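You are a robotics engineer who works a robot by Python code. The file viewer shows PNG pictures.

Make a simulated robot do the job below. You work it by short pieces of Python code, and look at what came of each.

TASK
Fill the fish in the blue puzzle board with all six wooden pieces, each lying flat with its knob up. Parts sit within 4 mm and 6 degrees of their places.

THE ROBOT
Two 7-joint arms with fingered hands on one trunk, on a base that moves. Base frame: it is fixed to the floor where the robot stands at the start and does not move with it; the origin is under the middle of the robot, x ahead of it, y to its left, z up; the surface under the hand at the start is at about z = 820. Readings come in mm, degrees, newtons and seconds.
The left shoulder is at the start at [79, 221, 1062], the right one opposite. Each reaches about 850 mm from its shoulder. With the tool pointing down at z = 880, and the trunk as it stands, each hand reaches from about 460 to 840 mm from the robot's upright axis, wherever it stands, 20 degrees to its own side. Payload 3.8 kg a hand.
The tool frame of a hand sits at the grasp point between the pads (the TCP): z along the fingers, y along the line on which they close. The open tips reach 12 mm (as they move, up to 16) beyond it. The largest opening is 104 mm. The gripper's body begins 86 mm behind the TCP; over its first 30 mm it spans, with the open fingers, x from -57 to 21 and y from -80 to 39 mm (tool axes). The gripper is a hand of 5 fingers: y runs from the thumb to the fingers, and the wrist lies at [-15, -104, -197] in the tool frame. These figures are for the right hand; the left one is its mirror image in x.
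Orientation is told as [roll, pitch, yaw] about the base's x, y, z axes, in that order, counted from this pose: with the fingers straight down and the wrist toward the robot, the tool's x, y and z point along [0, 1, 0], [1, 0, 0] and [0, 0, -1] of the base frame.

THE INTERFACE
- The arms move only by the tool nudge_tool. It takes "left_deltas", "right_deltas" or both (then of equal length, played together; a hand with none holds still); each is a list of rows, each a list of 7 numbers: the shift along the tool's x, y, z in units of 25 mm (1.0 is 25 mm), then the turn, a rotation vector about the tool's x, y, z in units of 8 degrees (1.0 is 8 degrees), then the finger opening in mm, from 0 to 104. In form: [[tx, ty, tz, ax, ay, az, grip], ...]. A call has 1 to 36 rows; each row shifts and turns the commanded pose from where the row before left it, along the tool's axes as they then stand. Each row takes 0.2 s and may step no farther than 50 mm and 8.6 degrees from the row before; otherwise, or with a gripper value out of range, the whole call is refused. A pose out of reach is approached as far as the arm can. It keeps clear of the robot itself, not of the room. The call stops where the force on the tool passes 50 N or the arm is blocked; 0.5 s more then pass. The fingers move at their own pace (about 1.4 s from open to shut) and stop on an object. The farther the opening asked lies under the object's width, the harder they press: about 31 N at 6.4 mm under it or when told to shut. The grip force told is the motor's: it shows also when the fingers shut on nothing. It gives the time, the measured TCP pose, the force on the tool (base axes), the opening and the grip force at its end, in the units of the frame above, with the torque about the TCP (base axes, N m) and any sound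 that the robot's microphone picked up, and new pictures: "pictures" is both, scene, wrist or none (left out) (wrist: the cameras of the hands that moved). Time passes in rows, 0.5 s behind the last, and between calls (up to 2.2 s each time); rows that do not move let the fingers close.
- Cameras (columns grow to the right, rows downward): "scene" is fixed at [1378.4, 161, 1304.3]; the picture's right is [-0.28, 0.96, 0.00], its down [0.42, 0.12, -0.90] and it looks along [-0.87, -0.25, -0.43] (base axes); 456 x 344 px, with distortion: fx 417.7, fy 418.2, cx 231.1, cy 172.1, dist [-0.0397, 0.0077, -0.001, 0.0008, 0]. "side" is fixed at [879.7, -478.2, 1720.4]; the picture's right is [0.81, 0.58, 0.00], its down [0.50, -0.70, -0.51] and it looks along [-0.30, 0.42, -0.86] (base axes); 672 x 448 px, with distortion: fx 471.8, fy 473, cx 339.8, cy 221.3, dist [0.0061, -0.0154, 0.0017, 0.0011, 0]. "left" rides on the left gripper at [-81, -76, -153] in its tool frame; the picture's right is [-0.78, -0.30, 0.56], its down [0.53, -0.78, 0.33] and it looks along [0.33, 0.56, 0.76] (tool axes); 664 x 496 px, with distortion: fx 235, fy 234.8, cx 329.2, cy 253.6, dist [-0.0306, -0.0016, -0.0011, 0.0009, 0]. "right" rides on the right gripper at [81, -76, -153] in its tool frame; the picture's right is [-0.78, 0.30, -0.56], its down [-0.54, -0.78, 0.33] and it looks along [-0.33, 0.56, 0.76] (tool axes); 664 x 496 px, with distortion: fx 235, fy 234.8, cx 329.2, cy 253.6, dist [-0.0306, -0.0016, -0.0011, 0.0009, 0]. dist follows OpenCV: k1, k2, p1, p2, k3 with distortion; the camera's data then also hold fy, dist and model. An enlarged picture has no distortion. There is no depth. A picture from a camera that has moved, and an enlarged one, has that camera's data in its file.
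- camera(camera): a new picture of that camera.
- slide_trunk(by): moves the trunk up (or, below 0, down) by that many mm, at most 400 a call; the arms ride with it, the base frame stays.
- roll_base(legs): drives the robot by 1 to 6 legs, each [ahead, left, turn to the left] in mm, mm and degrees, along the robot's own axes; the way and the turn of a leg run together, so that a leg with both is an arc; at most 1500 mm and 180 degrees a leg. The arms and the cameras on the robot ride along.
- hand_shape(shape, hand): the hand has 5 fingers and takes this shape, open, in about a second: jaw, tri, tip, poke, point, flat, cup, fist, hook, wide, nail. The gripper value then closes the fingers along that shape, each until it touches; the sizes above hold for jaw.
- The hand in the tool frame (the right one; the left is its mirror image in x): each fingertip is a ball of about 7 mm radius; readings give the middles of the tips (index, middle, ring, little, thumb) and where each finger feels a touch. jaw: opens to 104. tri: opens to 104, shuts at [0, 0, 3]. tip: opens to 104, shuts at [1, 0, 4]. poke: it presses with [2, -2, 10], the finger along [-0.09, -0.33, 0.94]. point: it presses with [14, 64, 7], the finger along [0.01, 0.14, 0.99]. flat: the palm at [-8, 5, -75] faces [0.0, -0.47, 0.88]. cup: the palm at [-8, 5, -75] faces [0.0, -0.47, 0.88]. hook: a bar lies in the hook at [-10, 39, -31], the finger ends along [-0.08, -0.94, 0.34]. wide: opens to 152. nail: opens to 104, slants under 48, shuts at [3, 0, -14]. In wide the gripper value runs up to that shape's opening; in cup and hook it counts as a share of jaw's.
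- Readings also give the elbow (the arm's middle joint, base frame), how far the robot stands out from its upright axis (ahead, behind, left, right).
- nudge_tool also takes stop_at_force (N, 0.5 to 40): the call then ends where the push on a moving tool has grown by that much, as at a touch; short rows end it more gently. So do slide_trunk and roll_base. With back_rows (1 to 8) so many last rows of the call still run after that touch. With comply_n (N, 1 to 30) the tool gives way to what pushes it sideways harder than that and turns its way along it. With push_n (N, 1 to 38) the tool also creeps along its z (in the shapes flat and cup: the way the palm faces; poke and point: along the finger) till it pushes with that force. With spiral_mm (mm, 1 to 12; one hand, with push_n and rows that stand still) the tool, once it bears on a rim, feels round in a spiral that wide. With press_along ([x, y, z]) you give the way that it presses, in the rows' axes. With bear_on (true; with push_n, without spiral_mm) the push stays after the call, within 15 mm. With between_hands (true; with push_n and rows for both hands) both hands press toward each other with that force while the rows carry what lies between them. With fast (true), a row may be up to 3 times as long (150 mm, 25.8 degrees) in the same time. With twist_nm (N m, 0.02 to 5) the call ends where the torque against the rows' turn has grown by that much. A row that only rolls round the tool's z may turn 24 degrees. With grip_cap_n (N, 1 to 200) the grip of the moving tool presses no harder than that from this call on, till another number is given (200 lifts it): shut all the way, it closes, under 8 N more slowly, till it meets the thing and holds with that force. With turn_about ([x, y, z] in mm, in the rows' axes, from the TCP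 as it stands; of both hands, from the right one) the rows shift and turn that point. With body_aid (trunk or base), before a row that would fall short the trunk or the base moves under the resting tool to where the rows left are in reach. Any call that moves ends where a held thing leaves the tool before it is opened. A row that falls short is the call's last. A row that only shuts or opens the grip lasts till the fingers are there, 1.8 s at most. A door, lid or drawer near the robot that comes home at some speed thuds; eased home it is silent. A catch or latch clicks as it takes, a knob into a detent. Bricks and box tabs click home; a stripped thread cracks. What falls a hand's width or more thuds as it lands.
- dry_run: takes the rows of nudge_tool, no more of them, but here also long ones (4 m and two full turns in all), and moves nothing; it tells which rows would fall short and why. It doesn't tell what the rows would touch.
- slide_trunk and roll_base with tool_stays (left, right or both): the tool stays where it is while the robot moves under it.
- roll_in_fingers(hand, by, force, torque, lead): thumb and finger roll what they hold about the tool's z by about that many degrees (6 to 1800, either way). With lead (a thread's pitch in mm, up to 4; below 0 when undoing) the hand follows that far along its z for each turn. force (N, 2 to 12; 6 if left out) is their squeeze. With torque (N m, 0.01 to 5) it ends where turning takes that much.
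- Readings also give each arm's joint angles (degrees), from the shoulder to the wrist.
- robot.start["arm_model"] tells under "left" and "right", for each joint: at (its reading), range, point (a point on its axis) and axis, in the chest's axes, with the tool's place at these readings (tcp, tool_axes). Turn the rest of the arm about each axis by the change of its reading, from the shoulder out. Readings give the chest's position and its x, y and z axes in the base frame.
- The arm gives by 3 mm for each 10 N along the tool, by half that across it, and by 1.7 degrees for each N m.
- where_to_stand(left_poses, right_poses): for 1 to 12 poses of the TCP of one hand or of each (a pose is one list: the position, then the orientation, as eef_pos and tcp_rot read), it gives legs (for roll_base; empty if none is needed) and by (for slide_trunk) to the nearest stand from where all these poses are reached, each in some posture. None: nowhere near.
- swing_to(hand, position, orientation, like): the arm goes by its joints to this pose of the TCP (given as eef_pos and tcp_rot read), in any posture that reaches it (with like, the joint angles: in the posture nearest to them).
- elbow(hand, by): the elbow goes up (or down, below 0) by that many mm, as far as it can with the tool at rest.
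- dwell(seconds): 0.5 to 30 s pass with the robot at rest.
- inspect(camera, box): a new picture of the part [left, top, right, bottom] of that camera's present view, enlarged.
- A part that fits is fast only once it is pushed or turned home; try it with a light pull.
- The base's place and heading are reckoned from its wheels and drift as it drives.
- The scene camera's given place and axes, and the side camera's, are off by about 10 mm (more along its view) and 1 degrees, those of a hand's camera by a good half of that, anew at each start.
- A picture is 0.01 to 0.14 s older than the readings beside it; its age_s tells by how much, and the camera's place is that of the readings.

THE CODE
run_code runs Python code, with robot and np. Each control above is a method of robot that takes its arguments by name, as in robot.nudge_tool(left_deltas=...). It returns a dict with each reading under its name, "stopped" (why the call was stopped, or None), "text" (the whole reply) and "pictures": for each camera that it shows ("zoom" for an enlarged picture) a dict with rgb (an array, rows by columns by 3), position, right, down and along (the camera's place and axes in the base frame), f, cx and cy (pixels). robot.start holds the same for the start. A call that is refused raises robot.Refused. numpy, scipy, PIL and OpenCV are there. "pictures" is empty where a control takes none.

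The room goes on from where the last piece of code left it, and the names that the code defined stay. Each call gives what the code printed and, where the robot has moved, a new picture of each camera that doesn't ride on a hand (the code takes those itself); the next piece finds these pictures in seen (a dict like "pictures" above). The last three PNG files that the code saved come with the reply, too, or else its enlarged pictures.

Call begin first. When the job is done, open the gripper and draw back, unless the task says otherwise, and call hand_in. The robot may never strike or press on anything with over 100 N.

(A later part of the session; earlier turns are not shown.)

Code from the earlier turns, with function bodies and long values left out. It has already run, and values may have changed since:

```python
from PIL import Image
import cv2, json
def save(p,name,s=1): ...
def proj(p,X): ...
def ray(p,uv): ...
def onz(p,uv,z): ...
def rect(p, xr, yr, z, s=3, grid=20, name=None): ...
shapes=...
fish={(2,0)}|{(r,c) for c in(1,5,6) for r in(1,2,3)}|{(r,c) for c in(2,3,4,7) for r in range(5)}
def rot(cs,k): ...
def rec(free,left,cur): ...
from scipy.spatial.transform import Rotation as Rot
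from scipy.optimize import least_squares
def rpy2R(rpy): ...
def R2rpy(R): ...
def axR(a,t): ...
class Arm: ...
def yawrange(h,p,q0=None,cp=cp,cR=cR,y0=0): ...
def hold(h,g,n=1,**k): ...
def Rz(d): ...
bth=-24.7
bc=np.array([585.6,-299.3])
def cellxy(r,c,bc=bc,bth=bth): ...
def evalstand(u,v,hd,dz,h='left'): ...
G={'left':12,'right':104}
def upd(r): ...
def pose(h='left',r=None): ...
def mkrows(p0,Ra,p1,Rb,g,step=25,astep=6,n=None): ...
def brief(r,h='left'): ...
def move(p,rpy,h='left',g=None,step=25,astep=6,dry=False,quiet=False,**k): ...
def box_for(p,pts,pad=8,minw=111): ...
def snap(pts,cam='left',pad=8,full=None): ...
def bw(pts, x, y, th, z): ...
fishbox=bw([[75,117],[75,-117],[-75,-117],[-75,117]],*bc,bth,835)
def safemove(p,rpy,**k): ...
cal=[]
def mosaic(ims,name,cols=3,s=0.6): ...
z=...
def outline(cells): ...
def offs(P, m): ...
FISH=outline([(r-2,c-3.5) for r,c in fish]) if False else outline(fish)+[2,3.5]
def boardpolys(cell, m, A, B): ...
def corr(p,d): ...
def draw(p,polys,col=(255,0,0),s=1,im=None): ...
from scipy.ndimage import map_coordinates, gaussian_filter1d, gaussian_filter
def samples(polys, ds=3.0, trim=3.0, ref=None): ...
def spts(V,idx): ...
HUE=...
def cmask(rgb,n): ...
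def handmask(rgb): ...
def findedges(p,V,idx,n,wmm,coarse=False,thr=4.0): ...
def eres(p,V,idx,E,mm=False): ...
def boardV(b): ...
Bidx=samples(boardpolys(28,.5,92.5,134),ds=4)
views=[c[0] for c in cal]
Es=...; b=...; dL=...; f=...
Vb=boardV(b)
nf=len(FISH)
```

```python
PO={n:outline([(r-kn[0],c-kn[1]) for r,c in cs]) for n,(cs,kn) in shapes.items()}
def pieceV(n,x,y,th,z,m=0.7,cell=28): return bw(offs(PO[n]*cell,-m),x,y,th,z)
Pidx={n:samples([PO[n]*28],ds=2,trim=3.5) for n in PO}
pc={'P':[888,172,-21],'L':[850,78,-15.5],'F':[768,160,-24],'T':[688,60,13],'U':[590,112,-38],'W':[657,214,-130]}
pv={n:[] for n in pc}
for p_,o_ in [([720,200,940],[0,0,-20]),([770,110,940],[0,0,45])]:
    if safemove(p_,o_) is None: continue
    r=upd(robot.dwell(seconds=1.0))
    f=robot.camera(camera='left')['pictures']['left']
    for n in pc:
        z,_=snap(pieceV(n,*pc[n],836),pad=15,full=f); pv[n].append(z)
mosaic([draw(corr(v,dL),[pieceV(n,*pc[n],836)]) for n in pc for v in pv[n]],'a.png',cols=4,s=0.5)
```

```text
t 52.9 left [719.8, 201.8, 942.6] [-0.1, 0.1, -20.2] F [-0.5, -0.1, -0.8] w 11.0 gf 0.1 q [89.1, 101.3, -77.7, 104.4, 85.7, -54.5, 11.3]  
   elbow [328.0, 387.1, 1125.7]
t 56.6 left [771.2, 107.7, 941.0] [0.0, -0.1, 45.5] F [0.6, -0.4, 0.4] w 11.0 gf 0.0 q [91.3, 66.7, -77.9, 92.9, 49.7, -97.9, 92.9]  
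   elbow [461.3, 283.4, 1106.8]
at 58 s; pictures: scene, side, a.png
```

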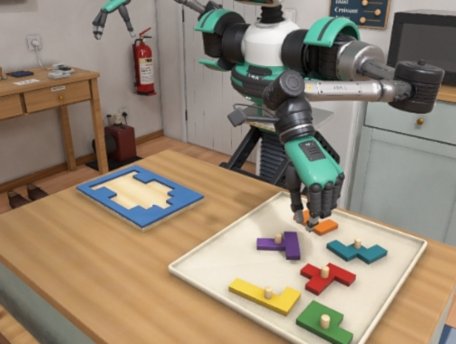

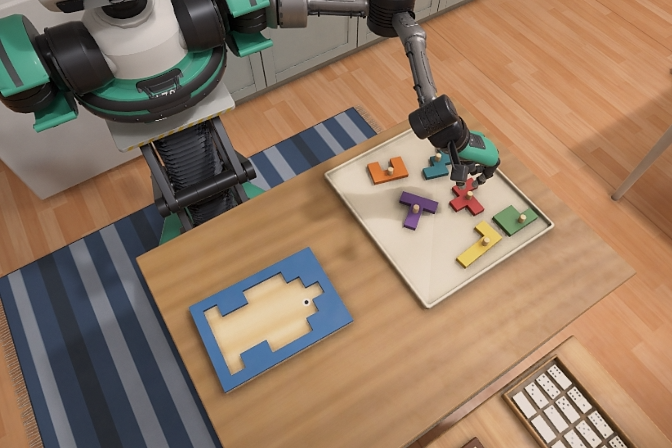

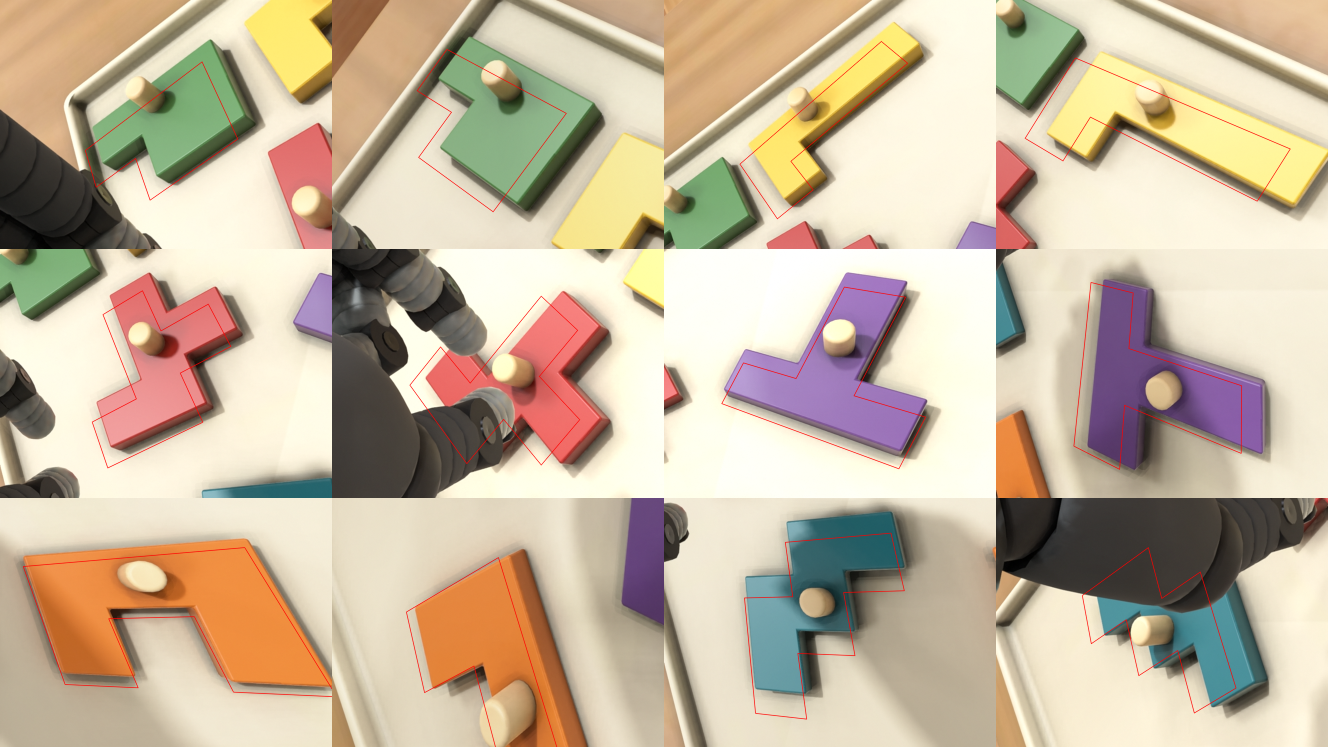

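```python
def silpts(p,n,x,idx,m=0.7,th=10,ch=0.6,tilt=(0,0),cell=28):
    # x=(x,y,yaw,ztop): silhouette points of the bevelled prism
    V=np.c_[offs(PO[n]*cell,-m),np.zeros(len(PO[n]))]
    X,T=spts(V,idx); N=np.cross(T,[0,0,1.]); Z=np.array([0,0,1.])
    R=Rot.from_rotvec(np.radians([tilt[0],tilt[1],0])).as_matrix()@Rz(x[2]); t=np.array([x[0],x[1],x[3]])
    c=R.T@(p['position']-t)
    cand=np.stack([X-ch*N,X-ch*Z,X-(th-ch)*Z,X-th*Z-ch*N],1)
    d=cand-c; a=np.einsum('kij,kj->ki',d,N)/(-d[...,2]); k=a.argmax(1)
    Xs=cand[np.arange(len(X)),k]
    return Xs@R.T+t,T@R.T,N@R.T,k
def rendermask(p,n,x,m=0.7,th=10,tilt=(0,0)):
    H,W=p['rgb'].shape[:2]; M=np.zeros((H,W),np.uint8)
    V=np.c_[offs(PO[n]*28,-m),np.zeros(len(PO[n]))]
    R=Rot.from_rotvec(np.radians([tilt[0],tilt[1],0])).as_matrix()@Rz(x[2]); t=np.array([x[0],x[1],x[3]])
    for z in np.linspace(0,th,12): cv2.fillPoly(M,[np.round(proj(p,(V-[0,0,z])@R.T+t)*16).astype(np.int32)],1,cv2.LINE_8,4)
    return M
def findsil(p,n,x,wmm,fine=True,**kw):
    rgb=p['rgb']; H,W=rgb.shape[:2]; c=p.setdefault('cache',{})
    if n not in c: c[n]=cmask(rgb,n).astype(float)
    if 'hand' not in c: c['hand']=handmask(rgb).astype(float)
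    X,T,N,kk=silpts(p,n,x,Pidx[n],**kw)
    M=rendermask(p,n,x,kw.get('m',.7),kw.get('th',10),kw.get('tilt',(0,0))).astype(float)
    kn=np.zeros((H,W),np.uint8)
    pts=np.array([[x[0]+8*np.cos(a),x[1]+8*np.sin(a),x[3]+z] for a in np.linspace(0,6.28,16) for z in(0,22)])
    cv2.fillConvexPoly(kn,cv2.convexHull(np.round(proj(p,pts)).astype(np.int32)),1)
    u=proj(p,X); ut=proj(p,X+T)-u; un=proj(p,X+N)-u
    ut/=np.linalg.norm(ut,axis=1)[:,None]; nn=np.c_[ut[:,1],-ut[:,0]]; sc=(nn*un).sum(1); nn*=np.sign(sc)[:,None]; sc=np.abs(sc)
    out=[]
    for k in range(len(X)):
        w=max(wmm*sc[k],4); s=np.arange(-w-2,w+2.01,0.5); q=u[k]+s[:,None]*nn[k]
        if q.min()<3 or q[:,0].max()>W-4 or q[:,1].max()>H-4: continue
        o=u[k]+nn[k]*max(3,1.2*sc[k])
        if map_coordinates(M,[[o[1]],[o[0]]],order=0)[0]>0 or kn[int(u[k,1]),int(u[k,0])]: continue
        co=[q[:,1],q[:,0]]; m=map_coordinates(c[n],co,order=1); hm=map_coordinates(c['hand'],co,order=1)
        tr=np.where((m[:-1]>=.5)&(m[1:]<.5))[0]
        if not len(tr): continue
        i=tr[np.argmin(np.abs(s[tr]))]
        if hm[max(0,i-4):i+6].max()>0: continue
        se=s[i]
        if fine:
            s2=se+np.arange(-7,7.01,.5); q=u[k]+s2[:,None]*nn[k]
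            pr=np.mean([[map_coordinates(rgb[...,ch],[q[:,1]+o*ut[k,1],q[:,0]+o*ut[k,0]],order=1,output=float,mode='nearest') for ch in range(3)] for o in(-2,-1,0,1,2)],0)
            g=np.linalg.norm(gaussian_filter1d(pr,1.2,axis=1,order=1,mode='nearest'),axis=0)*2
            i=6+np.argmax(g[6:-6])
            if g[i]<3: continue
            lo=i;hi=i
            while lo>0 and g[lo-1]<g[lo] and g[lo-1]>0.5*g[i]: lo-=1
            while hi<len(g)-1 and g[hi+1]<g[hi] and g[hi+1]>0.5*g[i]: hi+=1
            ww=g[lo:hi+1]-0.5*g[i]; se=(s2[lo:hi+1]*ww).sum()/ww.sum()
        out.append((k,*(u[k]+se*nn[k]),*nn[k],sc[k]))
    return np.array(out).reshape(-1,6)
def sres(p,n,x,E,**kw):
    X=silpts(p,n,x,Pidx[n][E[:,0].astype(int)],**kw)[0]
    return ((proj(p,X)-E[:,1:3])*E[:,3:5]).sum(1)/E[:,5]
def drawpiece(p,n,x,m=.7,th=10,s=1,E=None,im=None,col=(255,0,255)):
    im=draw(p,[pieceV(n,*x,m=m)],s=s,im=im,col=col)
    if E is not None:
        for e in E: cv2.circle(im,tuple(np.round((e[1:3]+.5)*s-.5).astype(int).tolist()),1,(0,0,0),-1)
    return im
PX={n:np.r_[pc[n][0]+8,pc[n][1]-7,pc[n][2],836] for n in pc}
PX['T'][:2]=[697,58];PX['U'][:2]=[593,108]
geo=np.array([.7,10.]); ims=[]
for n in pc:
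    vs=[corr(v,dL) for v in pv[n]]; x=np.r_[PX[n],geo]
    for it,(wmm,fine) in enumerate([(10,0),(7,0),(4,0),(2.5,1),(1.5,1)]):
        Es=[findsil(v,n,x[:4],wmm,fine,m=x[4],th=x[5]) for v in vs]
        x0=x.copy()
        o=least_squares(lambda x:np.r_[np.concatenate([sres(v,n,x[:4],E,m=x[4],th=x[5]) for v,E in zip(vs,Es)]),(x[4:]-geo)*(30 if it<3 else .1)],x,loss='soft_l1',f_scale=.3 if fine else 1); x=o.x
    print(n,x.round(2),[len(E) for E in Es],np.median(np.abs(o.fun)).round(2)); PX[n]=x[:4]
    for v,E in zip(vs,Es):
        o=least_squares(lambda y:sres(v,n,y[:4],E,m=y[4],th=y[5]),x,loss='soft_l1',f_scale=.2); print('     ',o.x.round(2),np.median(np.abs(o.fun)).round(2))
        ims.append(drawpiece(v,n,x[:4],m=x[4],E=E))
mosaic(ims,'a.png',cols=4,s=.5); save(pv['F'][0],'b.png',1.5)
```

```text
P [ 8.9474e+02  1.6110e+02 -2.1990e+01  8.3658e+02  3.3000e-01  1.1900e+00] [110, 94] 0.26
      [ 8.9438e+02  1.6076e+02 -2.2040e+01  8.3675e+02  3.7000e-01  1.1900e+00] 0.08
      [ 8.9495e+02  1.6115e+02 -2.1990e+01  8.3674e+02  4.7000e-01  1.2000e+00] 0.1
L [ 8.5470e+02  6.5010e+01 -1.7090e+01  8.3649e+02  6.1000e-01  1.2000e+00] [142, 112] 0.15
      [ 8.5449e+02  6.4830e+01 -1.7150e+01  8.3642e+02  3.9000e-01  1.2000e+00] 0.1
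      [851.23  61.56 -17.17 848.11   1.33   1.2 ] 0.04
F [772.79 150.96 -25.86 839.51   1.99  16.45] [81, 85] 0.17
      [773.91 151.24 -25.59 838.8    2.39  18.14] 0.02
      [772.61 150.96 -25.84 839.1    1.84  16.67] 0.12
T [6.9238e+02 5.2590e+01 1.3130e+01 8.3740e+02 7.4000e-01 1.2000e+00] [125, 72] 0.14
      [6.9205e+02 5.2780e+01 1.3040e+01 8.3823e+02 7.9000e-01 1.2000e+00] 0.12
      [692.79  52.71  13.06 838.94   1.38   4.48] 0.03
U [ 5.9241e+02  1.0820e+02 -3.9270e+01  8.3627e+02  2.7000e-01  1.2360e+01] [124, 76] 0.11
      [ 5.9242e+02  1.0822e+02 -3.9200e+01  8.3715e+02  3.7000e-01  1.0100e+01] 0.03
      [ 5.9331e+02  1.0800e+02 -3.9230e+01  8.3709e+02  3.8000e-01  1.2310e+01] 0.04
W [ 6.6403e+02  2.0585e+02 -1.3048e+02  8.3627e+02  3.4000e-01  1.1670e+01] [77, 34] 0.11
      [ 6.6351e+02  2.0536e+02 -1.3070e+02  8.3833e+02  4.8000e-01  1.1670e+01] 0.04
      [ 667.5   204.51 -130.13  836.32   -3.08    1.19] 0.06
at 58 s; pictures: a.png, b.png
```

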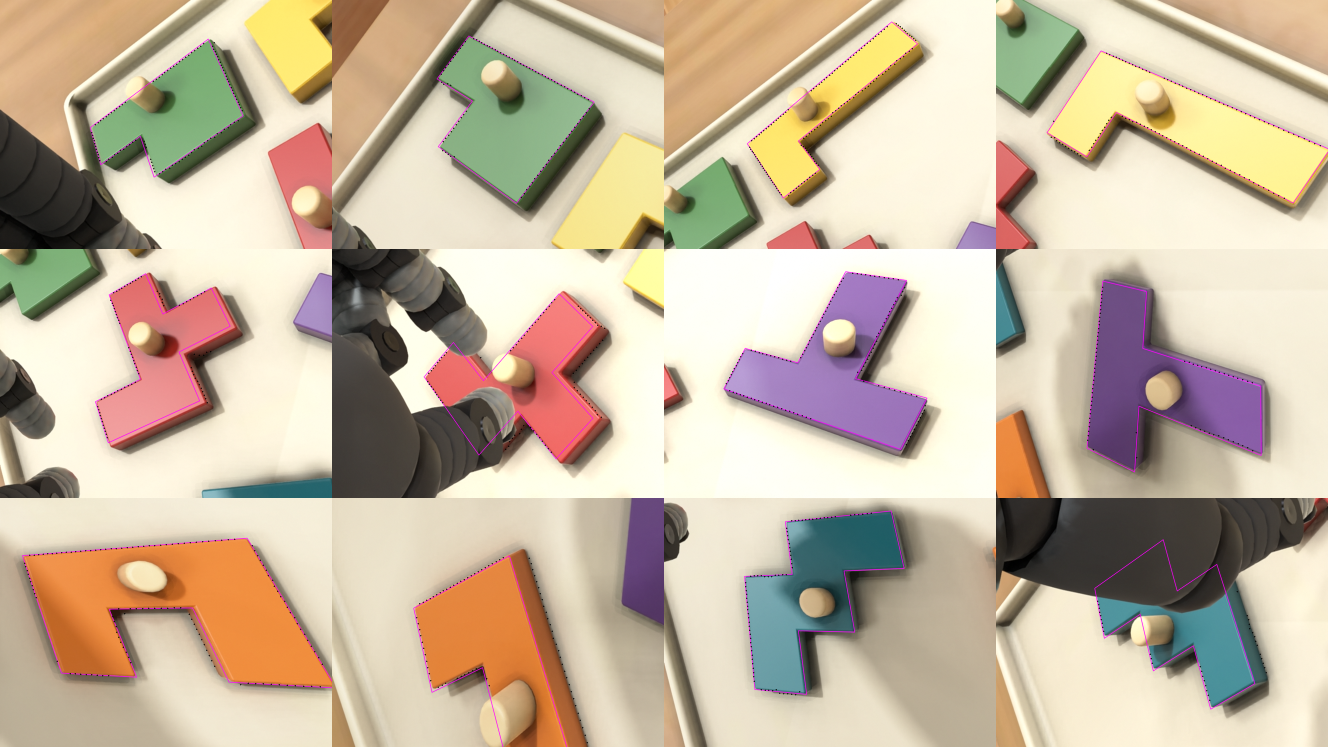

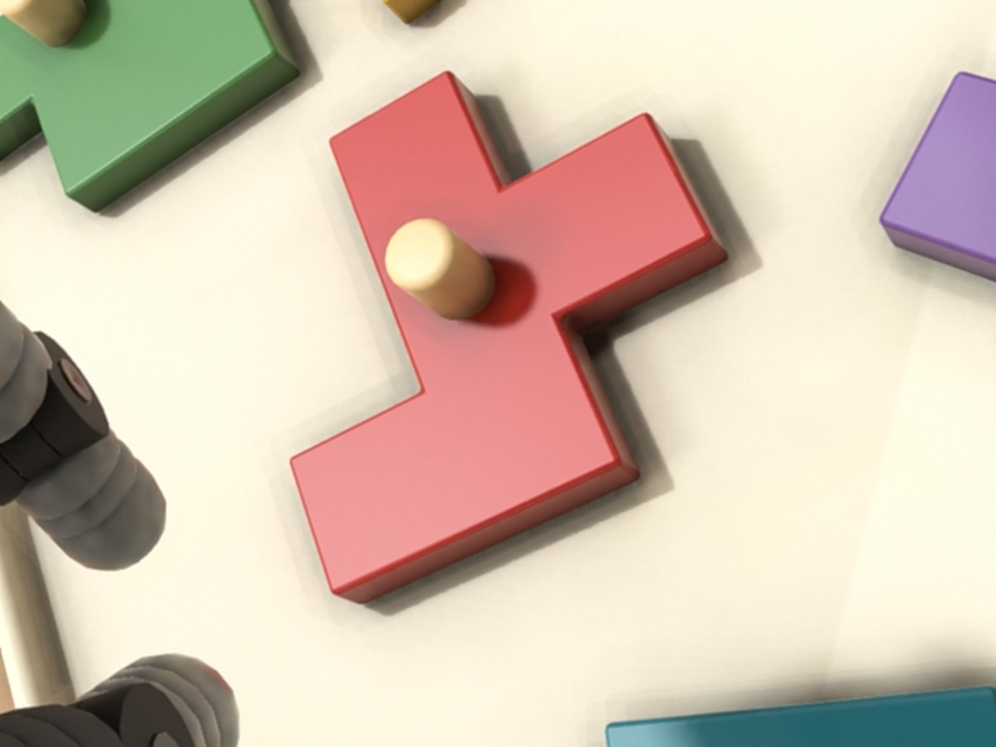

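```python
np.set_printoptions(suppress=True,linewidth=200)
ims=[]
PX['F'][3]=837
for n in pc:
    vs=[corr(v,dL) for v in pv[n]]; x=np.r_[PX[n],.4,12]
    for it,(wmm,fine) in enumerate([(4,0),(2.5,1),(1.5,1)]):
        Es=[findsil(v,n,x[:4],wmm,fine,m=x[4],th=x[5]) for v in vs]
        o=least_squares(lambda x:np.r_[np.concatenate([sres(v,n,x[:4],E,m=x[4],th=x[5]) for v,E in zip(vs,Es)]),(x[4:]-[.4,12])*(30 if it<1 else .3)],x,loss='soft_l1',f_scale=.3 if fine else 1,bounds=([-1e4]*4+[-1,8],[1e4]*4+[3,15])); x=o.x
    print(n,x.round(2),[len(E) for E in Es],np.median(np.abs(o.fun)).round(2)); PX[n]=x[:4]
    for v,E in zip(vs,Es):
        o=least_squares(lambda y:sres(v,n,y[:4],E,m=y[4],th=12),x[:5],loss='soft_l1',f_scale=.2); print('     ',o.x.round(2),np.median(np.abs(o.fun)).round(2))
def circ(x,y,z,r): a=np.linspace(0,2*np.pi,40); return np.c_[x+r*np.cos(a),y+r*np.sin(a),np.full(40,z)]
for n,k in[('P',0),('F',0),('L',0),('W',1)]:
    v=corr(pv[n][k],dL); x=PX[n]
    im=draw(v,[circ(x[0],x[1],x[3]+h,6) for h in(0,18)],s=3,col=(0,0,255)); u=(proj(v,[x[0],x[1],x[3]+9])*3).astype(int)
    ims.append(im[max(0,u[1]-250):u[1]+250,max(0,u[0]-250):u[0]+250])
mosaic(ims,'a.png',cols=2,s=1)
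```

```text
P [896.49 161.93 -21.98 836.36   1.52  11.9 ] [67, 54] 0.08
      [883.87 160.89 -22.12 849.59   3.59] 0.02
      [884.29 153.59 -22.13 842.62  -5.19] 0.01
L [855.18  64.96 -17.   836.29   0.94   8.  ] [90, 100] 0.29
      [852.75  65.28 -17.14 838.16   0.41] 0.02
      [848.21  57.45 -17.19 860.25   2.84] 0.02
F [772.79 150.92 -25.8  839.02   1.74  15.  ] [84, 87] 0.12
      [773.01 150.95 -25.57 838.73   1.7 ] 0.05
      [772.38 153.27 -26.25 833.7    0.49] 0.19
T [692.45  52.56  12.99 839.48   1.58   8.  ] [122, 71] 0.16
      [692.99  52.09  12.87 838.63   1.76] 0.2
      [691.92  53.25  13.03 839.26   2.24] 0.03
U [592.41 108.2  -39.27 836.26   0.27  12.35] [124, 76] 0.1
      [592.49 108.25 -39.17 837.96   0.49] 0.07
      [594.39 107.13 -39.24 838.57   0.45] 0.03
W [ 664.03  205.84 -130.49  836.29    0.35   11.69] [77, 33] 0.11
      [ 663.52  205.36 -130.7   838.32    0.49] 0.04
      [2616.38 2480.29 -129.83  845.85    2.16] 0.04
at 58 s; pictures: a.png
```

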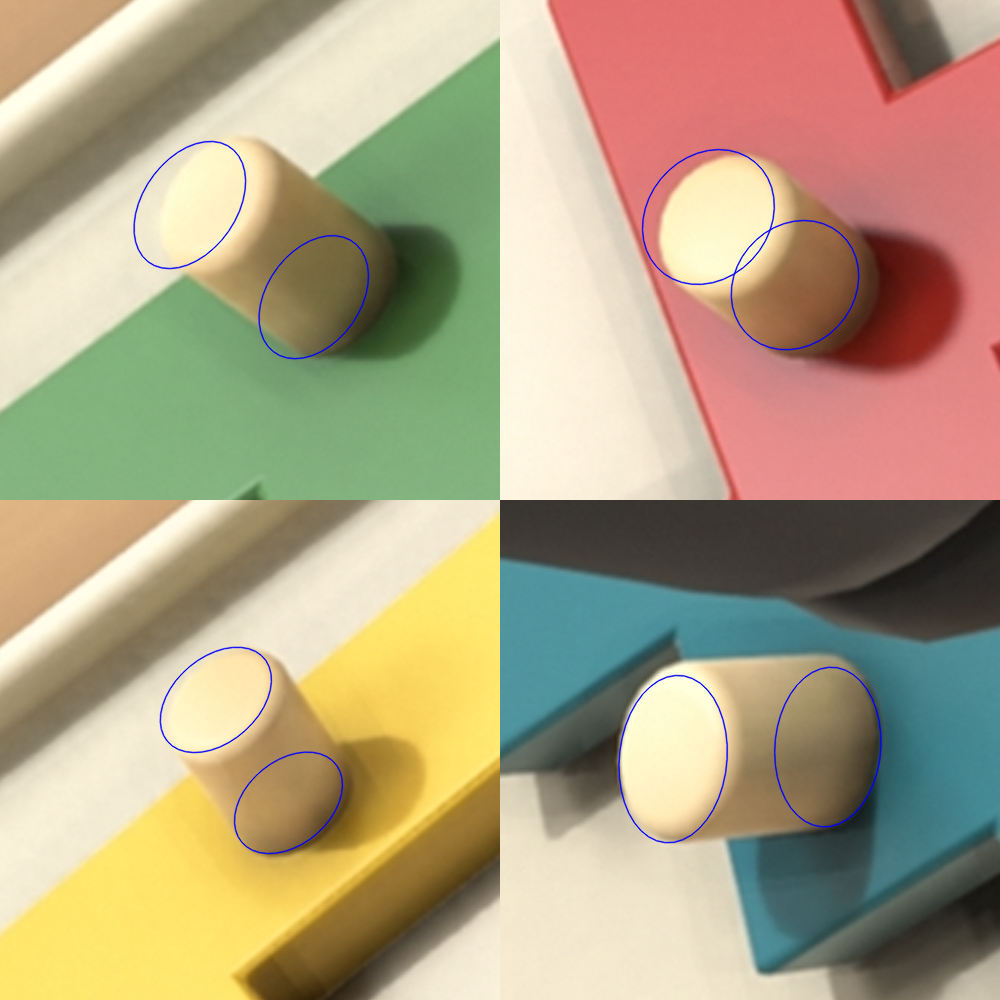

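```python
TH=12.;KR=6.5;KH=18.
def pRt(x):  # x=(x,y,yaw,ztop,rx,ry)
    R=Rz(x[2])
    if len(x)>4: R=Rot.from_rotvec(np.radians([x[4],x[5],0])).as_matrix()@R
    return R,np.array([x[0],x[1],x[3]])
def topV(n,x,m):
    R,t=pRt(x); return np.c_[offs(PO[n]*28,-m),np.zeros(len(PO[n]))]@R.T+t
def knobmask(p,x,grow=1.5):
    H,W=p['rgb'].shape[:2]; kn=np.zeros((H,W),np.uint8)
    pts=np.vstack([circ(x[0],x[1],x[3]+z,KR+grow) for z in(0,KH+grow)])
    cv2.fillConvexPoly(kn,cv2.convexHull(np.round(proj(p,pts)).astype(np.int32)),1); return kn
def findtop(p,n,x,wmm,m=0.5,crease=True,occ=None):
    rgb=p['rgb']; H,W=rgb.shape[:2]; c=p.setdefault('cache',{})
    if n not in c: c[n]=cmask(rgb,n).astype(float)
    if 'hand' not in c: c['hand']=handmask(rgb).astype(float)
    X,T=spts(topV(n,x,m),Pidx[n]); N=np.cross(T,[0,0,1.])
    d=p['position']-X; side=(d*N).sum(1)/d[:,2]*TH   # >0: visible side's width in mm
    kn=knobmask(p,x).astype(float)
    if occ is not None: kn=np.maximum(kn,occ)
    u=proj(p,X); ut=proj(p,X+T)-u; un=proj(p,X+N)-u
    ut/=np.linalg.norm(ut,axis=1)[:,None]; nn=np.c_[ut[:,1],-ut[:,0]]; sc=(nn*un).sum(1); nn*=np.sign(sc)[:,None]; sc=np.abs(sc)
    out=[]
    for k in range(len(X)):
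        if side[k]>0.2 and (not crease or side[k]<1.5): continue
        w=max(wmm*sc[k],2.5); wo=w if side[k]<=0.2 else min(w,max(2,0.6*side[k]*sc[k]))
        s=np.arange(-w-3,wo+3.01,0.5); q=u[k]+s[:,None]*nn[k]
        if q.min()<3 or q[:,0].max()>W-4 or q[:,1].max()>H-4: continue
        co=[q[:,1],q[:,0]]; mk=map_coordinates(c[n],co,order=1)
        if mk[:2].min()<.5 or map_coordinates(c['hand'],co,order=1).max()>0 or map_coordinates(kn,co,order=1).max()>0: continue
        pr=np.mean([[map_coordinates(rgb[...,ch],[q[:,1]+o*ut[k,1],q[:,0]+o*ut[k,0]],order=1,output=float) for ch in range(3)] for o in(-3,-2,-1,0,1,2,3)],0)
        g=np.linalg.norm(gaussian_filter1d(pr,1.2,axis=1,order=1,mode='nearest'),axis=0)*2
        pk=np.where((g[1:-1]>=g[:-2])&(g[1:-1]>g[2:])&(g[1:-1]>3))[0]+1
        pk=pk[(pk>=4)&(pk<len(s)-4)]
        if not len(pk): continue
        pk=pk[g[pk]>0.7*g[pk].max()]; i=pk[0]; lo=i;hi=i
        while lo>0 and g[lo-1]<g[lo] and g[lo-1]>0.5*g[i]: lo-=1
        while hi<len(g)-1 and g[hi+1]<g[hi] and g[hi+1]>0.5*g[i]: hi+=1
        ww=g[lo:hi+1]-0.5*g[i]; se=(s[lo:hi+1]*ww).sum()/ww.sum()
        out.append((k,*(u[k]+se*nn[k]),*nn[k],sc[k],side[k]>0.2))
    return np.array(out).reshape(-1,7)
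MS,MC=0.5,0.5
def tres(p,n,x,E,ms=None,mc=None):
    ms=MS if ms is None else ms; mc=MC if mc is None else mc
    X,T=spts(topV(n,x,0),Pidx[n][E[:,0].astype(int)]); N=np.cross(T,[0,0,1.])
    X=X-N*np.where(E[:,6]>0,mc,ms)[:,None]
    return ((proj(p,X)-E[:,1:3])*E[:,3:5]).sum(1)/E[:,5]
def fitboardcam(z,d0,stages=((8,True),(4,True),(2.5,False),(1.5,False)),free=6,prior=None,occ=None):
    d=np.array(d0,float); V=boardV(b)
    for wmm,co in stages:
        E=findedges(corr(z,d),V,Bidx,'B',wmm,co)
        if occ is not None: E=E[occ[E[:,2].astype(int),E[:,1].astype(int)]==0]
        o=least_squares(lambda y:np.r_[eres(corr(z,y),V,Bidx,E),(y-d0)*prior],d,loss='soft_l1',f_scale=2 if co else .5); d=o.x
    return d,E,np.median(np.abs(o.fun))
# fix the cell at 28 mm and refit
b[4]=28;b[6]=92;b[7]=134
Es=[findedges(corr(v,dL),boardV(b),Bidx,'B',2,False) for v in views]
def f(x):
    V=boardV(np.r_[x[:4],28,x[4:7]]); return np.concatenate([eres(corr(v,x[7:]),V,Bidx,E) for v,E in zip(views,Es)])
o=least_squares(f,np.r_[b[:4],b[5:],dL],loss='soft_l1',f_scale=.7); b=np.r_[o.x[:4],28,o.x[4:7]]; dL=o.x[7:]; print(b.round(2),dL.round(2))
zs,fs=snap(boardV(b),cam='side',pad=6)
o=least_squares(lambda y:np.r_[(proj(corr(zs,y),bw(boardpolys(28,.5,92,134)[1],*b[:4]))-proj(zs,bw(boardpolys(28,.5,92,134)[1],585.6,-299.3,-24.7,835))).ravel(),y*[.1,.1,.1,1,1,1]],np.zeros(6))
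dS,E,e=fitboardcam(zs,o.x,prior=np.array([.05,.05,.05,.5,.5,.5])); print(dS.round(2),len(E),e)
Vb=boardV(b); Image.fromarray(draw(corr(zs,dS),[Vb[:nf],Vb[nf:]],s=1.5)).save('b.png')
ims=[]
PX['P']=np.array([894.7,161.1,-22,836.6]);PX['L']=np.array([854.6,65,-17.1,836.5]);PX['F']=np.array([772.2,150.8,-25.8,837]);PX['T']=np.array([692.4,52.6,13.1,837.4])
for n in pc:
    vs=[corr(v,dL) for v in pv[n]]; x=np.r_[PX[n],.5,.5]
    for it,wmm in enumerate([3,2,1.2]):
        Es=[findtop(v,n,x[:4],wmm) for v in vs]
        o=least_squares(lambda x:np.r_[np.concatenate([tres(v,n,x[:4],E,x[4],x[5]) for v,E in zip(vs,Es)]),(x[4:]-.5)*(30 if it<1 else .3)],x,loss='soft_l1',f_scale=.3); x=o.x
    print(n,x.round(2),[len(E) for E in Es],np.median(np.abs(o.fun)).round(2)); PX[n]=x[:4]
    for v,E in zip(vs,Es):
        o=least_squares(lambda y:np.r_[tres(v,n,y[:4],E,y[4],y[5]),(y[3]-837.5)*.3],x,loss='soft_l1',f_scale=.2); print('     ',o.x.round(2),np.median(np.abs(o.fun)).round(2))
        ims.append(drawpiece(v,n,x[:4],m=x[4],E=E))
mosaic(ims,'a.png',cols=4,s=.5)
```

```text
[ 578.46 -311.03  -25.64  839.52   28.      0.64   91.97  133.9 ] [-0.4  -2.76  2.61  0.05  0.57  0.38]
[-13.59   4.55  -3.43  -0.08   0.26   0.95] 412 0.0770958549719735
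P [894.74 161.   -22.02 835.92   0.69   0.67] [109, 82] 0.21
      [ 187.8  -137.67  -22.01  838.97 -539.71  541.48] 0.15
      [1268.22  317.7   -22.07  839.64  289.05 -286.7 ] 0.04
L [853.05  65.48 -17.07 836.8    0.41   1.55] [141, 2] 0.04
      [852.94  65.51 -17.07 836.92   0.42   1.57] 0.04
      [853.01  65.34 -16.98 837.5    0.41   1.41] 0.0
F [772.88 150.93 -25.65 837.45   1.32   0.7 ] [107, 81] 0.03
      [843.01 175.56 -25.68 837.49  53.98 -51.82] 0.02
      [ 694.89  373.13  -25.63  837.48  167.97 -165.84] 0.03
T [692.61  53.02  12.98 837.52   1.17   0.83] [109, 71] 0.05
      [717.44  37.51  12.95 837.4   21.8  -19.92] 0.03
      [ 825.05  -29.88   13.05  837.59 -109.23  111.39] 0.02
U [592.86 108.58 -39.07 835.32   0.27   1.21] [113, 73] 0.1
      [593.13 108.87 -39.13 837.34   0.47   1.65] 0.04
      [594.27 107.83 -38.74 837.05   0.48   0.89] 0.1
W [ 664.35  205.94 -130.52  835.9     0.59    1.1 ] [76, 41] 0.13
      [ 663.8   205.29 -130.48  839.09    0.99    1.1 ] 0.04
      [ 555.45 1580.16 -130.31  837.49  978.28 -974.41] 0.03
at 58 s; pictures: b.png, a.png
```

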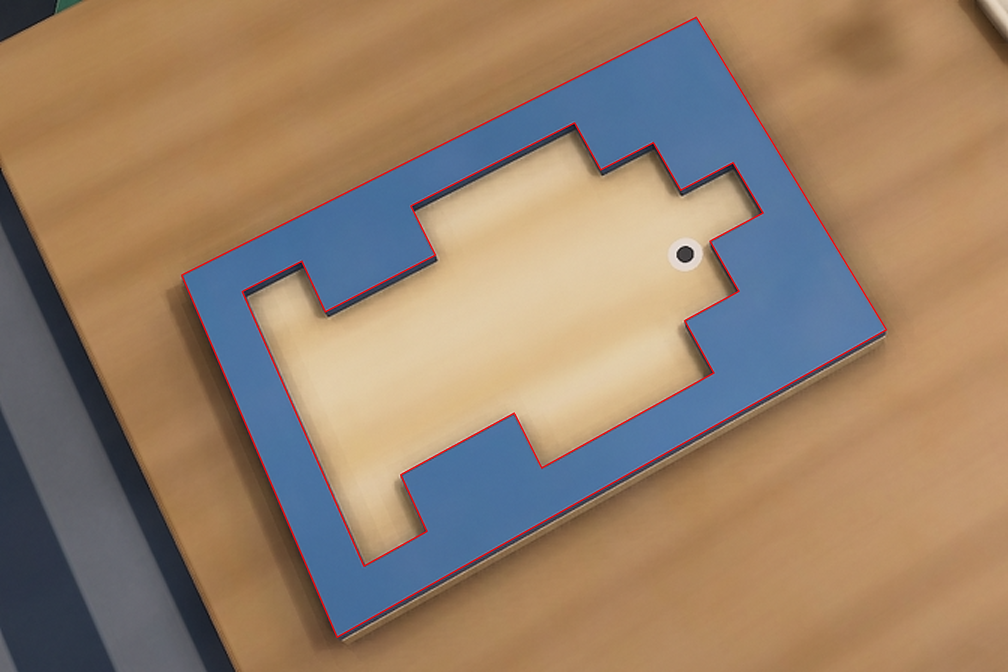

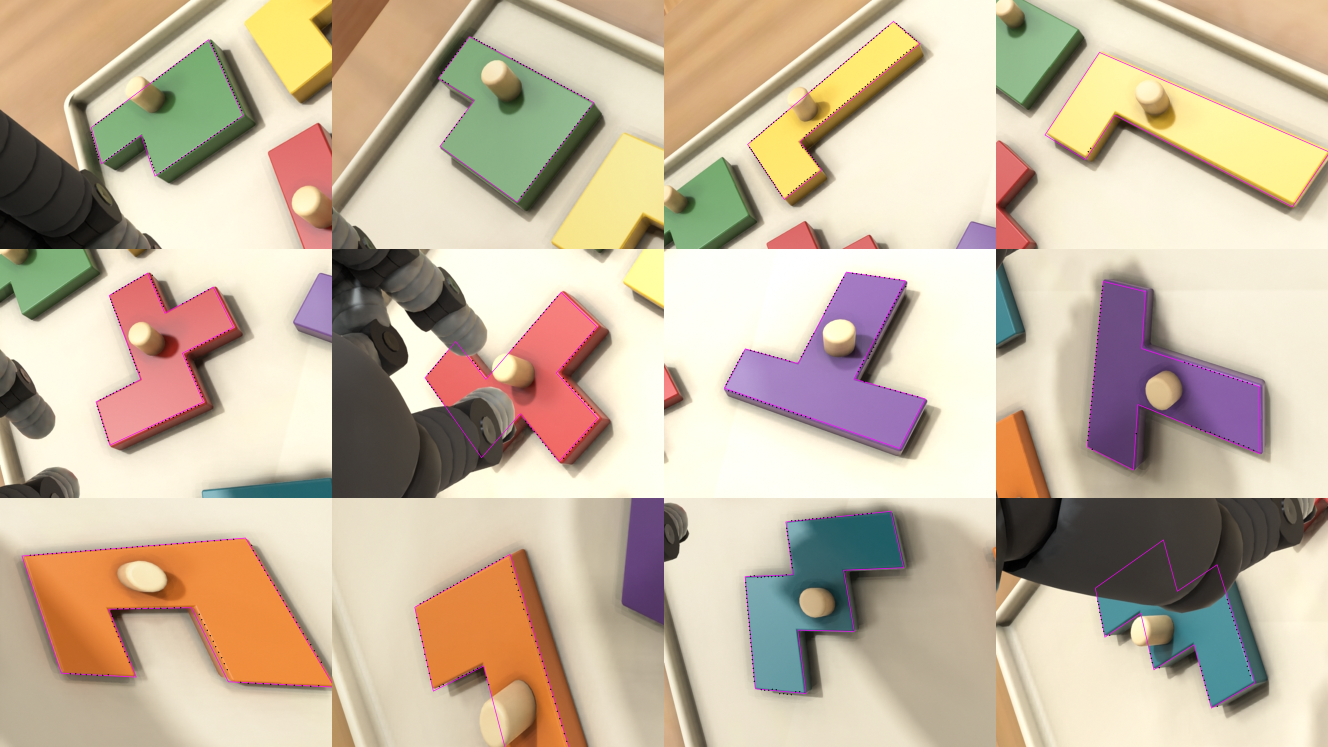

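```python
MS,MC=0.65,0.95
HUE['L']=(42,62,0.33)
PX['L']=np.array([854.2,65.2,-17.1,837])
r=upd(robot.hand_shape(shape='tri',hand='left')); G['left']=34
def settle(t=0.5): return upd(robot.dwell(seconds=t))
def fine(p,rpy,tol=0.35,n=3,**k):
    for i in range(n):
        r=settle(); p0,Ra=pose(); e=np.array(p)-p0; a=np.degrees(np.linalg.norm(Rot.from_matrix(Ra.T@rpy2R(rpy)).as_rotvec()))
        print('   err',e.round(2),round(a,2))
        if np.linalg.norm(e)<tol and a<0.2: return r
        r=move(p,rpy,quiet=True,**k)
        if r['stopped']: brief(r); return r
    r=settle(); print('   err',(np.array(p)-pose()[0]).round(2),r['left_tcp_rot']); return r
def graspxy(x,yaw): return x[:2]-rpy2R([0,0,yaw])[:2,:2]@[0.3,1.5]
def fitpiece(n,x0,vs,free=(0,1,2,3),prior=None,stages=(4,2.5,1.3),occs=None):
    x0=np.r_[x0,np.zeros(6-len(x0))]; x=x0.copy(); free=list(free)
    prior=np.zeros(6) if prior is None else np.array(prior,float)
    for wmm in stages:
        Es=[findtop(v,n,x,wmm,m=.8,occ=None if occs is None else occs[i]) for i,v in enumerate(vs)]
        def f(y):
            xx=x0.copy(); xx[free]=y
            return np.r_[np.concatenate([tres(v,n,xx,E)*np.where(E[:,6]>0,.6,1) for v,E in zip(vs,Es)]),(xx-x0)*prior]
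        o=least_squares(f,x[free],loss='soft_l1',f_scale=.25); x[free]=o.x
    return x,Es,np.median(np.abs(o.fun[:-6]))
def lookpiece(n,x0,name='a.png',**k):
    z,f=snap(pieceV(n,*x0[:4]),pad=14); v=corr(z,dL)
    x,Es,e=fitpiece(n,x0,[v],**k); print('piece',n,x.round(2),len(Es[0]),round(e,3))
    im=draw(v,[topV(n,x,.8)],s=1.5,col=(255,0,255)); im=draw(v,[circ(x[0],x[1],x[3]+KH,KR)],s=1.5,im=im,col=(0,0,255))
    for e in Es[0]: cv2.circle(im,tuple(np.round((e[1:3]+.5)*1.5-.5).astype(int).tolist()),1,(0,0,0),-1)
    Image.fromarray(im).save(name); return x
n='W'; yaw=25
g=graspxy(PX[n],yaw)
safemove([*g,920],[0,0,yaw]); safemove([*g,880],[0,0,yaw])
r=fine([*g,880],[0,0,yaw]); print(r['left_fingertips'])
x=lookpiece(n,np.r_[PX[n][:3],837],prior=[0,0,0,1,0,0])
```

```text
t 60.3 left [661.7, 207.2, 918.3] [0.0, -0.3, 24.8] F [-0.3, 0.6, 0.9] w 34.5 gf 0.0 q [88.6, 104.3, -81.1, 124.2, 54.9, -75.8, 76.7]  
   elbow [314.1, 391.0, 1131.8]
t 61.1 left [662.7, 204.3, 879.6] [0.0, -0.2, 25.0] F [0.8, -0.3, -1.0] w 34.2 gf 0.0 q [84.9, 102.9, -84.7, 123.5, 50.2, -71.3, 81.5]  
   elbow [319.4, 387.4, 1127.6]
   err [-0.49 -0.47  0.9 ] 0.33
   err [ 1.01  1.13 -0.6 ] 0.22
   err [-0.99  1.03 -0.2 ] 0.22
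   err [-0.99  0.63 -0.7 ] [0.1, 0.3, 25.0]
[[-7.5, 24.9, 3.4], [9.0, 24.4, 4.4], [25.3, -6.9, -54.6], [36.2, -7.9, -60.4], [0.4, -24.9, 2.1]]
piece W [ 664.4   205.49 -130.98  836.76    0.      0.  ] 52 0.044
at 65 s; pictures: scene, side, a.png
```

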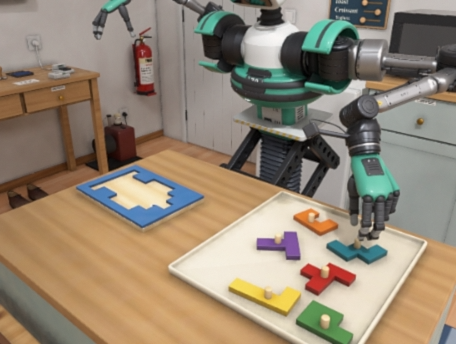

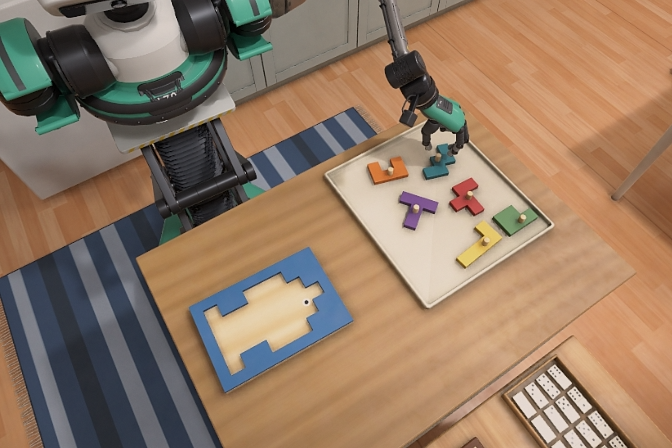

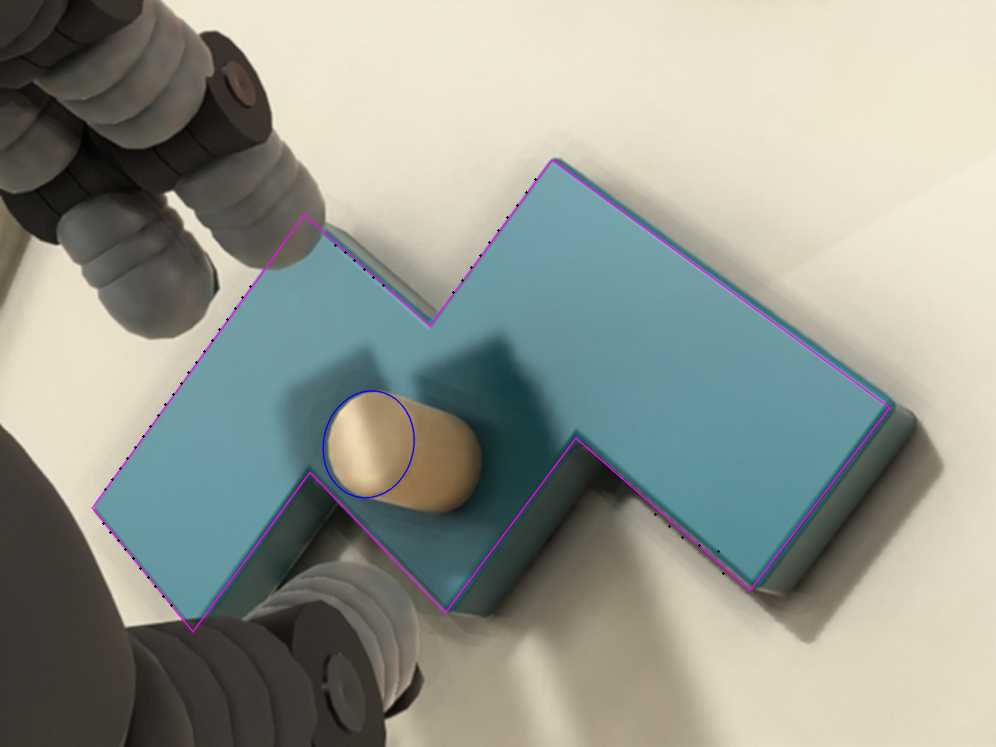

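```python
_hm=handmask
def handmask(rgb): return np.zeros(rgb.shape[:2],bool)
def step(d,dyaw=0,g=None,n=1,extra=0,**k):
    # world shift and yaw from the commanded pose
    p0,Ra=pose()
    if g is not None: G['left']=g
    rows=mkrows(p0,Ra,p0+np.array(d,float),Rz(dyaw)@Ra,G['left'],n=n)+[[0,0,0,0,0,0,G['left']]]*extra
    return upd(robot.nudge_tool(left_deltas=rows,**k))
def fixedcam(v,ref):
    q=dict(v)
    for k in('position','right','down','along'): q[k]=ref[k]
    return q
ref=robot.camera(camera='left')['pictures']['left']; p00=pose()[0]; x00=None; cum=np.zeros(3)
xw=np.r_[PX['W'][:3],837]
for d in [(0,0,0),(0,0,0),(.5,0,0),(.5,0,0),(.5,0,0),(.5,0,0),(-.5,0,0),(-.5,0,0),(-.5,0,0),(-.5,0,0),(0,.5,0),(0,.5,0),(0,.5,0),(0,-.5,0),(0,-.5,0),(0,-.5,0),(0,0,0)]:
    r=step(d,extra=2); cum+=d
    z,_=snap(pieceV('W',*xw),pad=14,full=ref); v=corr(fixedcam(z,ref),dL)
    x,Es,e=fitpiece('W',xw,[v],prior=[0,0,0,.1,0,0])
    if x00 is None: x00=x
    print(cum,'read',(pose()[0]-p00).round(1),r['left_tcp_rot'],'seen',(x00-x)[[0,1,3,2]].round(2),len(Es[0]))
```

```text
[0. 0. 0.] read [-0.1  0.  -0.1] [0.1, 0.3, 25.0] seen [0. 0. 0. 0.] 104
[0. 0. 0.] read [-0.1  0.  -0.1] [0.1, 0.3, 25.0] seen [-0.    0.1  -0.12 -0.05] 104
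[0.5 0.  0. ] read [ 0.   0.  -0.4] [0.1, 0.3, 25.0] seen [ 0.09  0.11 -0.37 -0.03] 103
[1. 0. 0.] read [ 0.  -0.1 -0.4] [0.1, 0.3, 25.0] seen [ 0.09 -0.31 -0.01  0.11] 103
[1.5 0.  0. ] read [ 0.9 -0.2 -1.5] [0.1, 0.3, 25.0] seen [ 1.11  0.33 -0.74 -0.05] 105
[2. 0. 0.] read [ 1.   0.2 -0.7] [0.1, 0.3, 25.0] seen [2.13 0.29 0.24 0.07] 104
[1.5 0.  0. ] read [ 0.9  0.1 -1.1] [0.1, 0.3, 25.0] seen [ 2.08  0.36 -0.25 -0.01] 104
[1. 0. 0.] read [-0.1  1.2 -1.5] [0.1, 0.3, 25.0] seen [ 1.16  0.19 -0.68 -0.04] 105
[0.5 0.  0. ] read [-0.5  0.5  0.1] [0.1, 0.3, 25.0] seen [ 0.3  -0.27  0.24  0.07] 105
[0. 0. 0.] read [-0.7 -0.8 -0.3] [0.1, 0.3, 25.0] seen [-0.66 -0.34 -0.35 -0.08] 103
[0.  0.5 0. ] read [-0.9  1.7 -0.1] [0.1, 0.3, 25.0] seen [-0.85  0.5   0.44 -0.07] 129
[0. 1. 0.] read [-1.2  1.7 -1.2] [0.1, 0.3, 25.0] seen [-1.01  1.46  0.11 -0.13] 129
[0.  1.5 0. ] read [-1.   1.7 -1.7] [0.1, 0.3, 25.0] seen [-0.77  1.44 -0.37 -0.05] 129
[0. 1. 0.] read [-0.5  2.3 -0.6] [0.1, 0.3, 25.0] seen [ 0.28  1.65 -0.56 -0.02] 130
[0.  0.5 0. ] read [-0.6  0.7  0.1] [0.1, 0.3, 25.0] seen [-0.47  0.    0.49  0.14] 104
[0. 0. 0.] read [-0.5  0.8 -0.3] [0.1, 0.3, 25.0] seen [-0.35  0.26 -0.13  0.03] 104
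[0. 0. 0.] read [-0.5  0.7 -0.2] [0.1, 0.3, 25.0] seen [-0.38  0.36 -0.26 -0.03] 103
at 77 s; pictures: scene, side, 168_zoom.png, 170_zoom.png, 172_zoom.png
```

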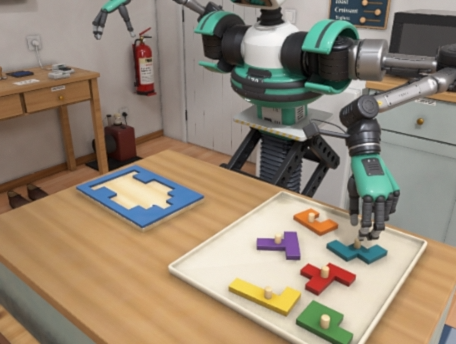

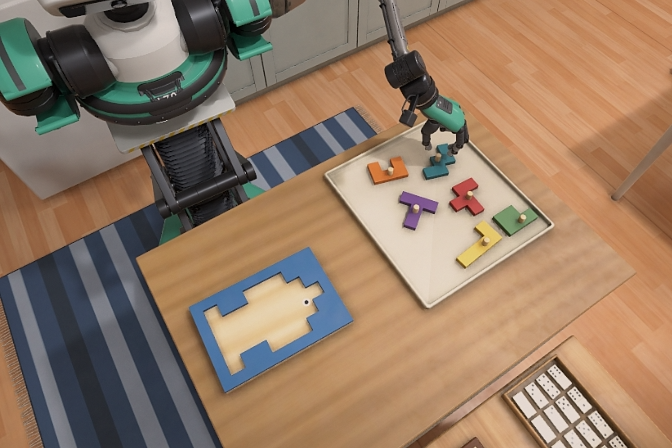

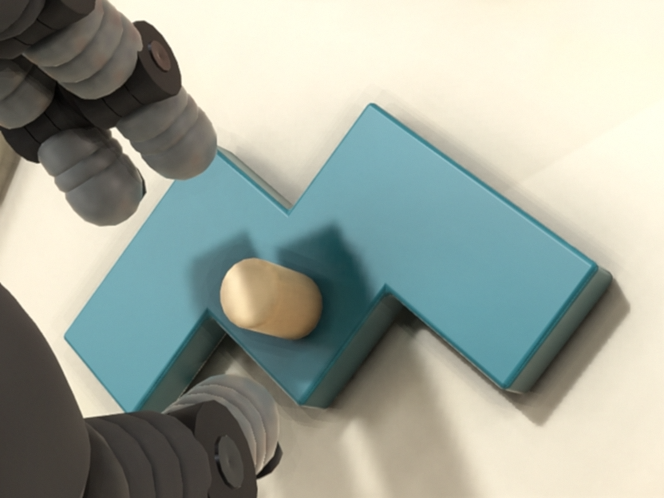

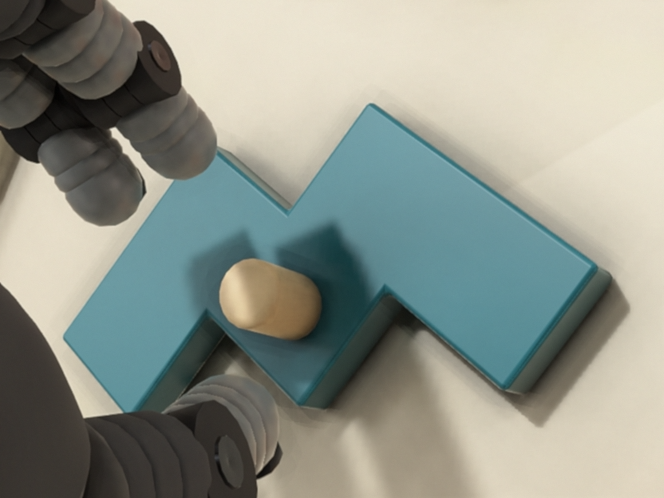

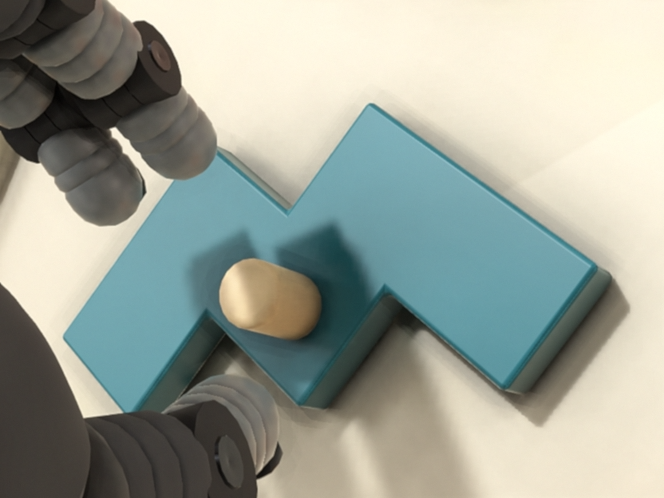

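```python
r=step([0,0,-29],n=8,stop_at_force=5); brief(r)
r=settle(); brief(r)
x=lookpiece('W',xw,prior=[0,0,0,.1,0,0])
p0,Ra=pose(); print('knob base in tool',(Ra.T@(x[[0,1,3]]-p0)).round(2))
z,_=snap(circ(x[0],x[1],850,50),cam='scene',pad=2); save(z,'b.png',1.5)
```

```text
t 79.0 left [662.7, 205.9, 850.0] [0.1, 0.2, 25.0] F [-1.0, -0.2, -1.2] w 34.2 gf 0.1 q [82.0, 101.8, -86.9, 122.1, 47.3, -67.8, 84.3]  
t 79.5 left [662.8, 206.2, 850.0] [0.0, 0.4, 24.9] F [0.7, 0.9, 0.5] w 34.2 gf 0.0 q [82.0, 101.8, -86.9, 122.1, 47.3, -67.8, 84.2]  
piece W [ 664.39  205.83 -131.1   835.53    0.      0.  ] 90 0.111
knob base in tool [-1.01  1.39 14.46]
at 80 s; pictures: scene, side, a.png, b.png
```

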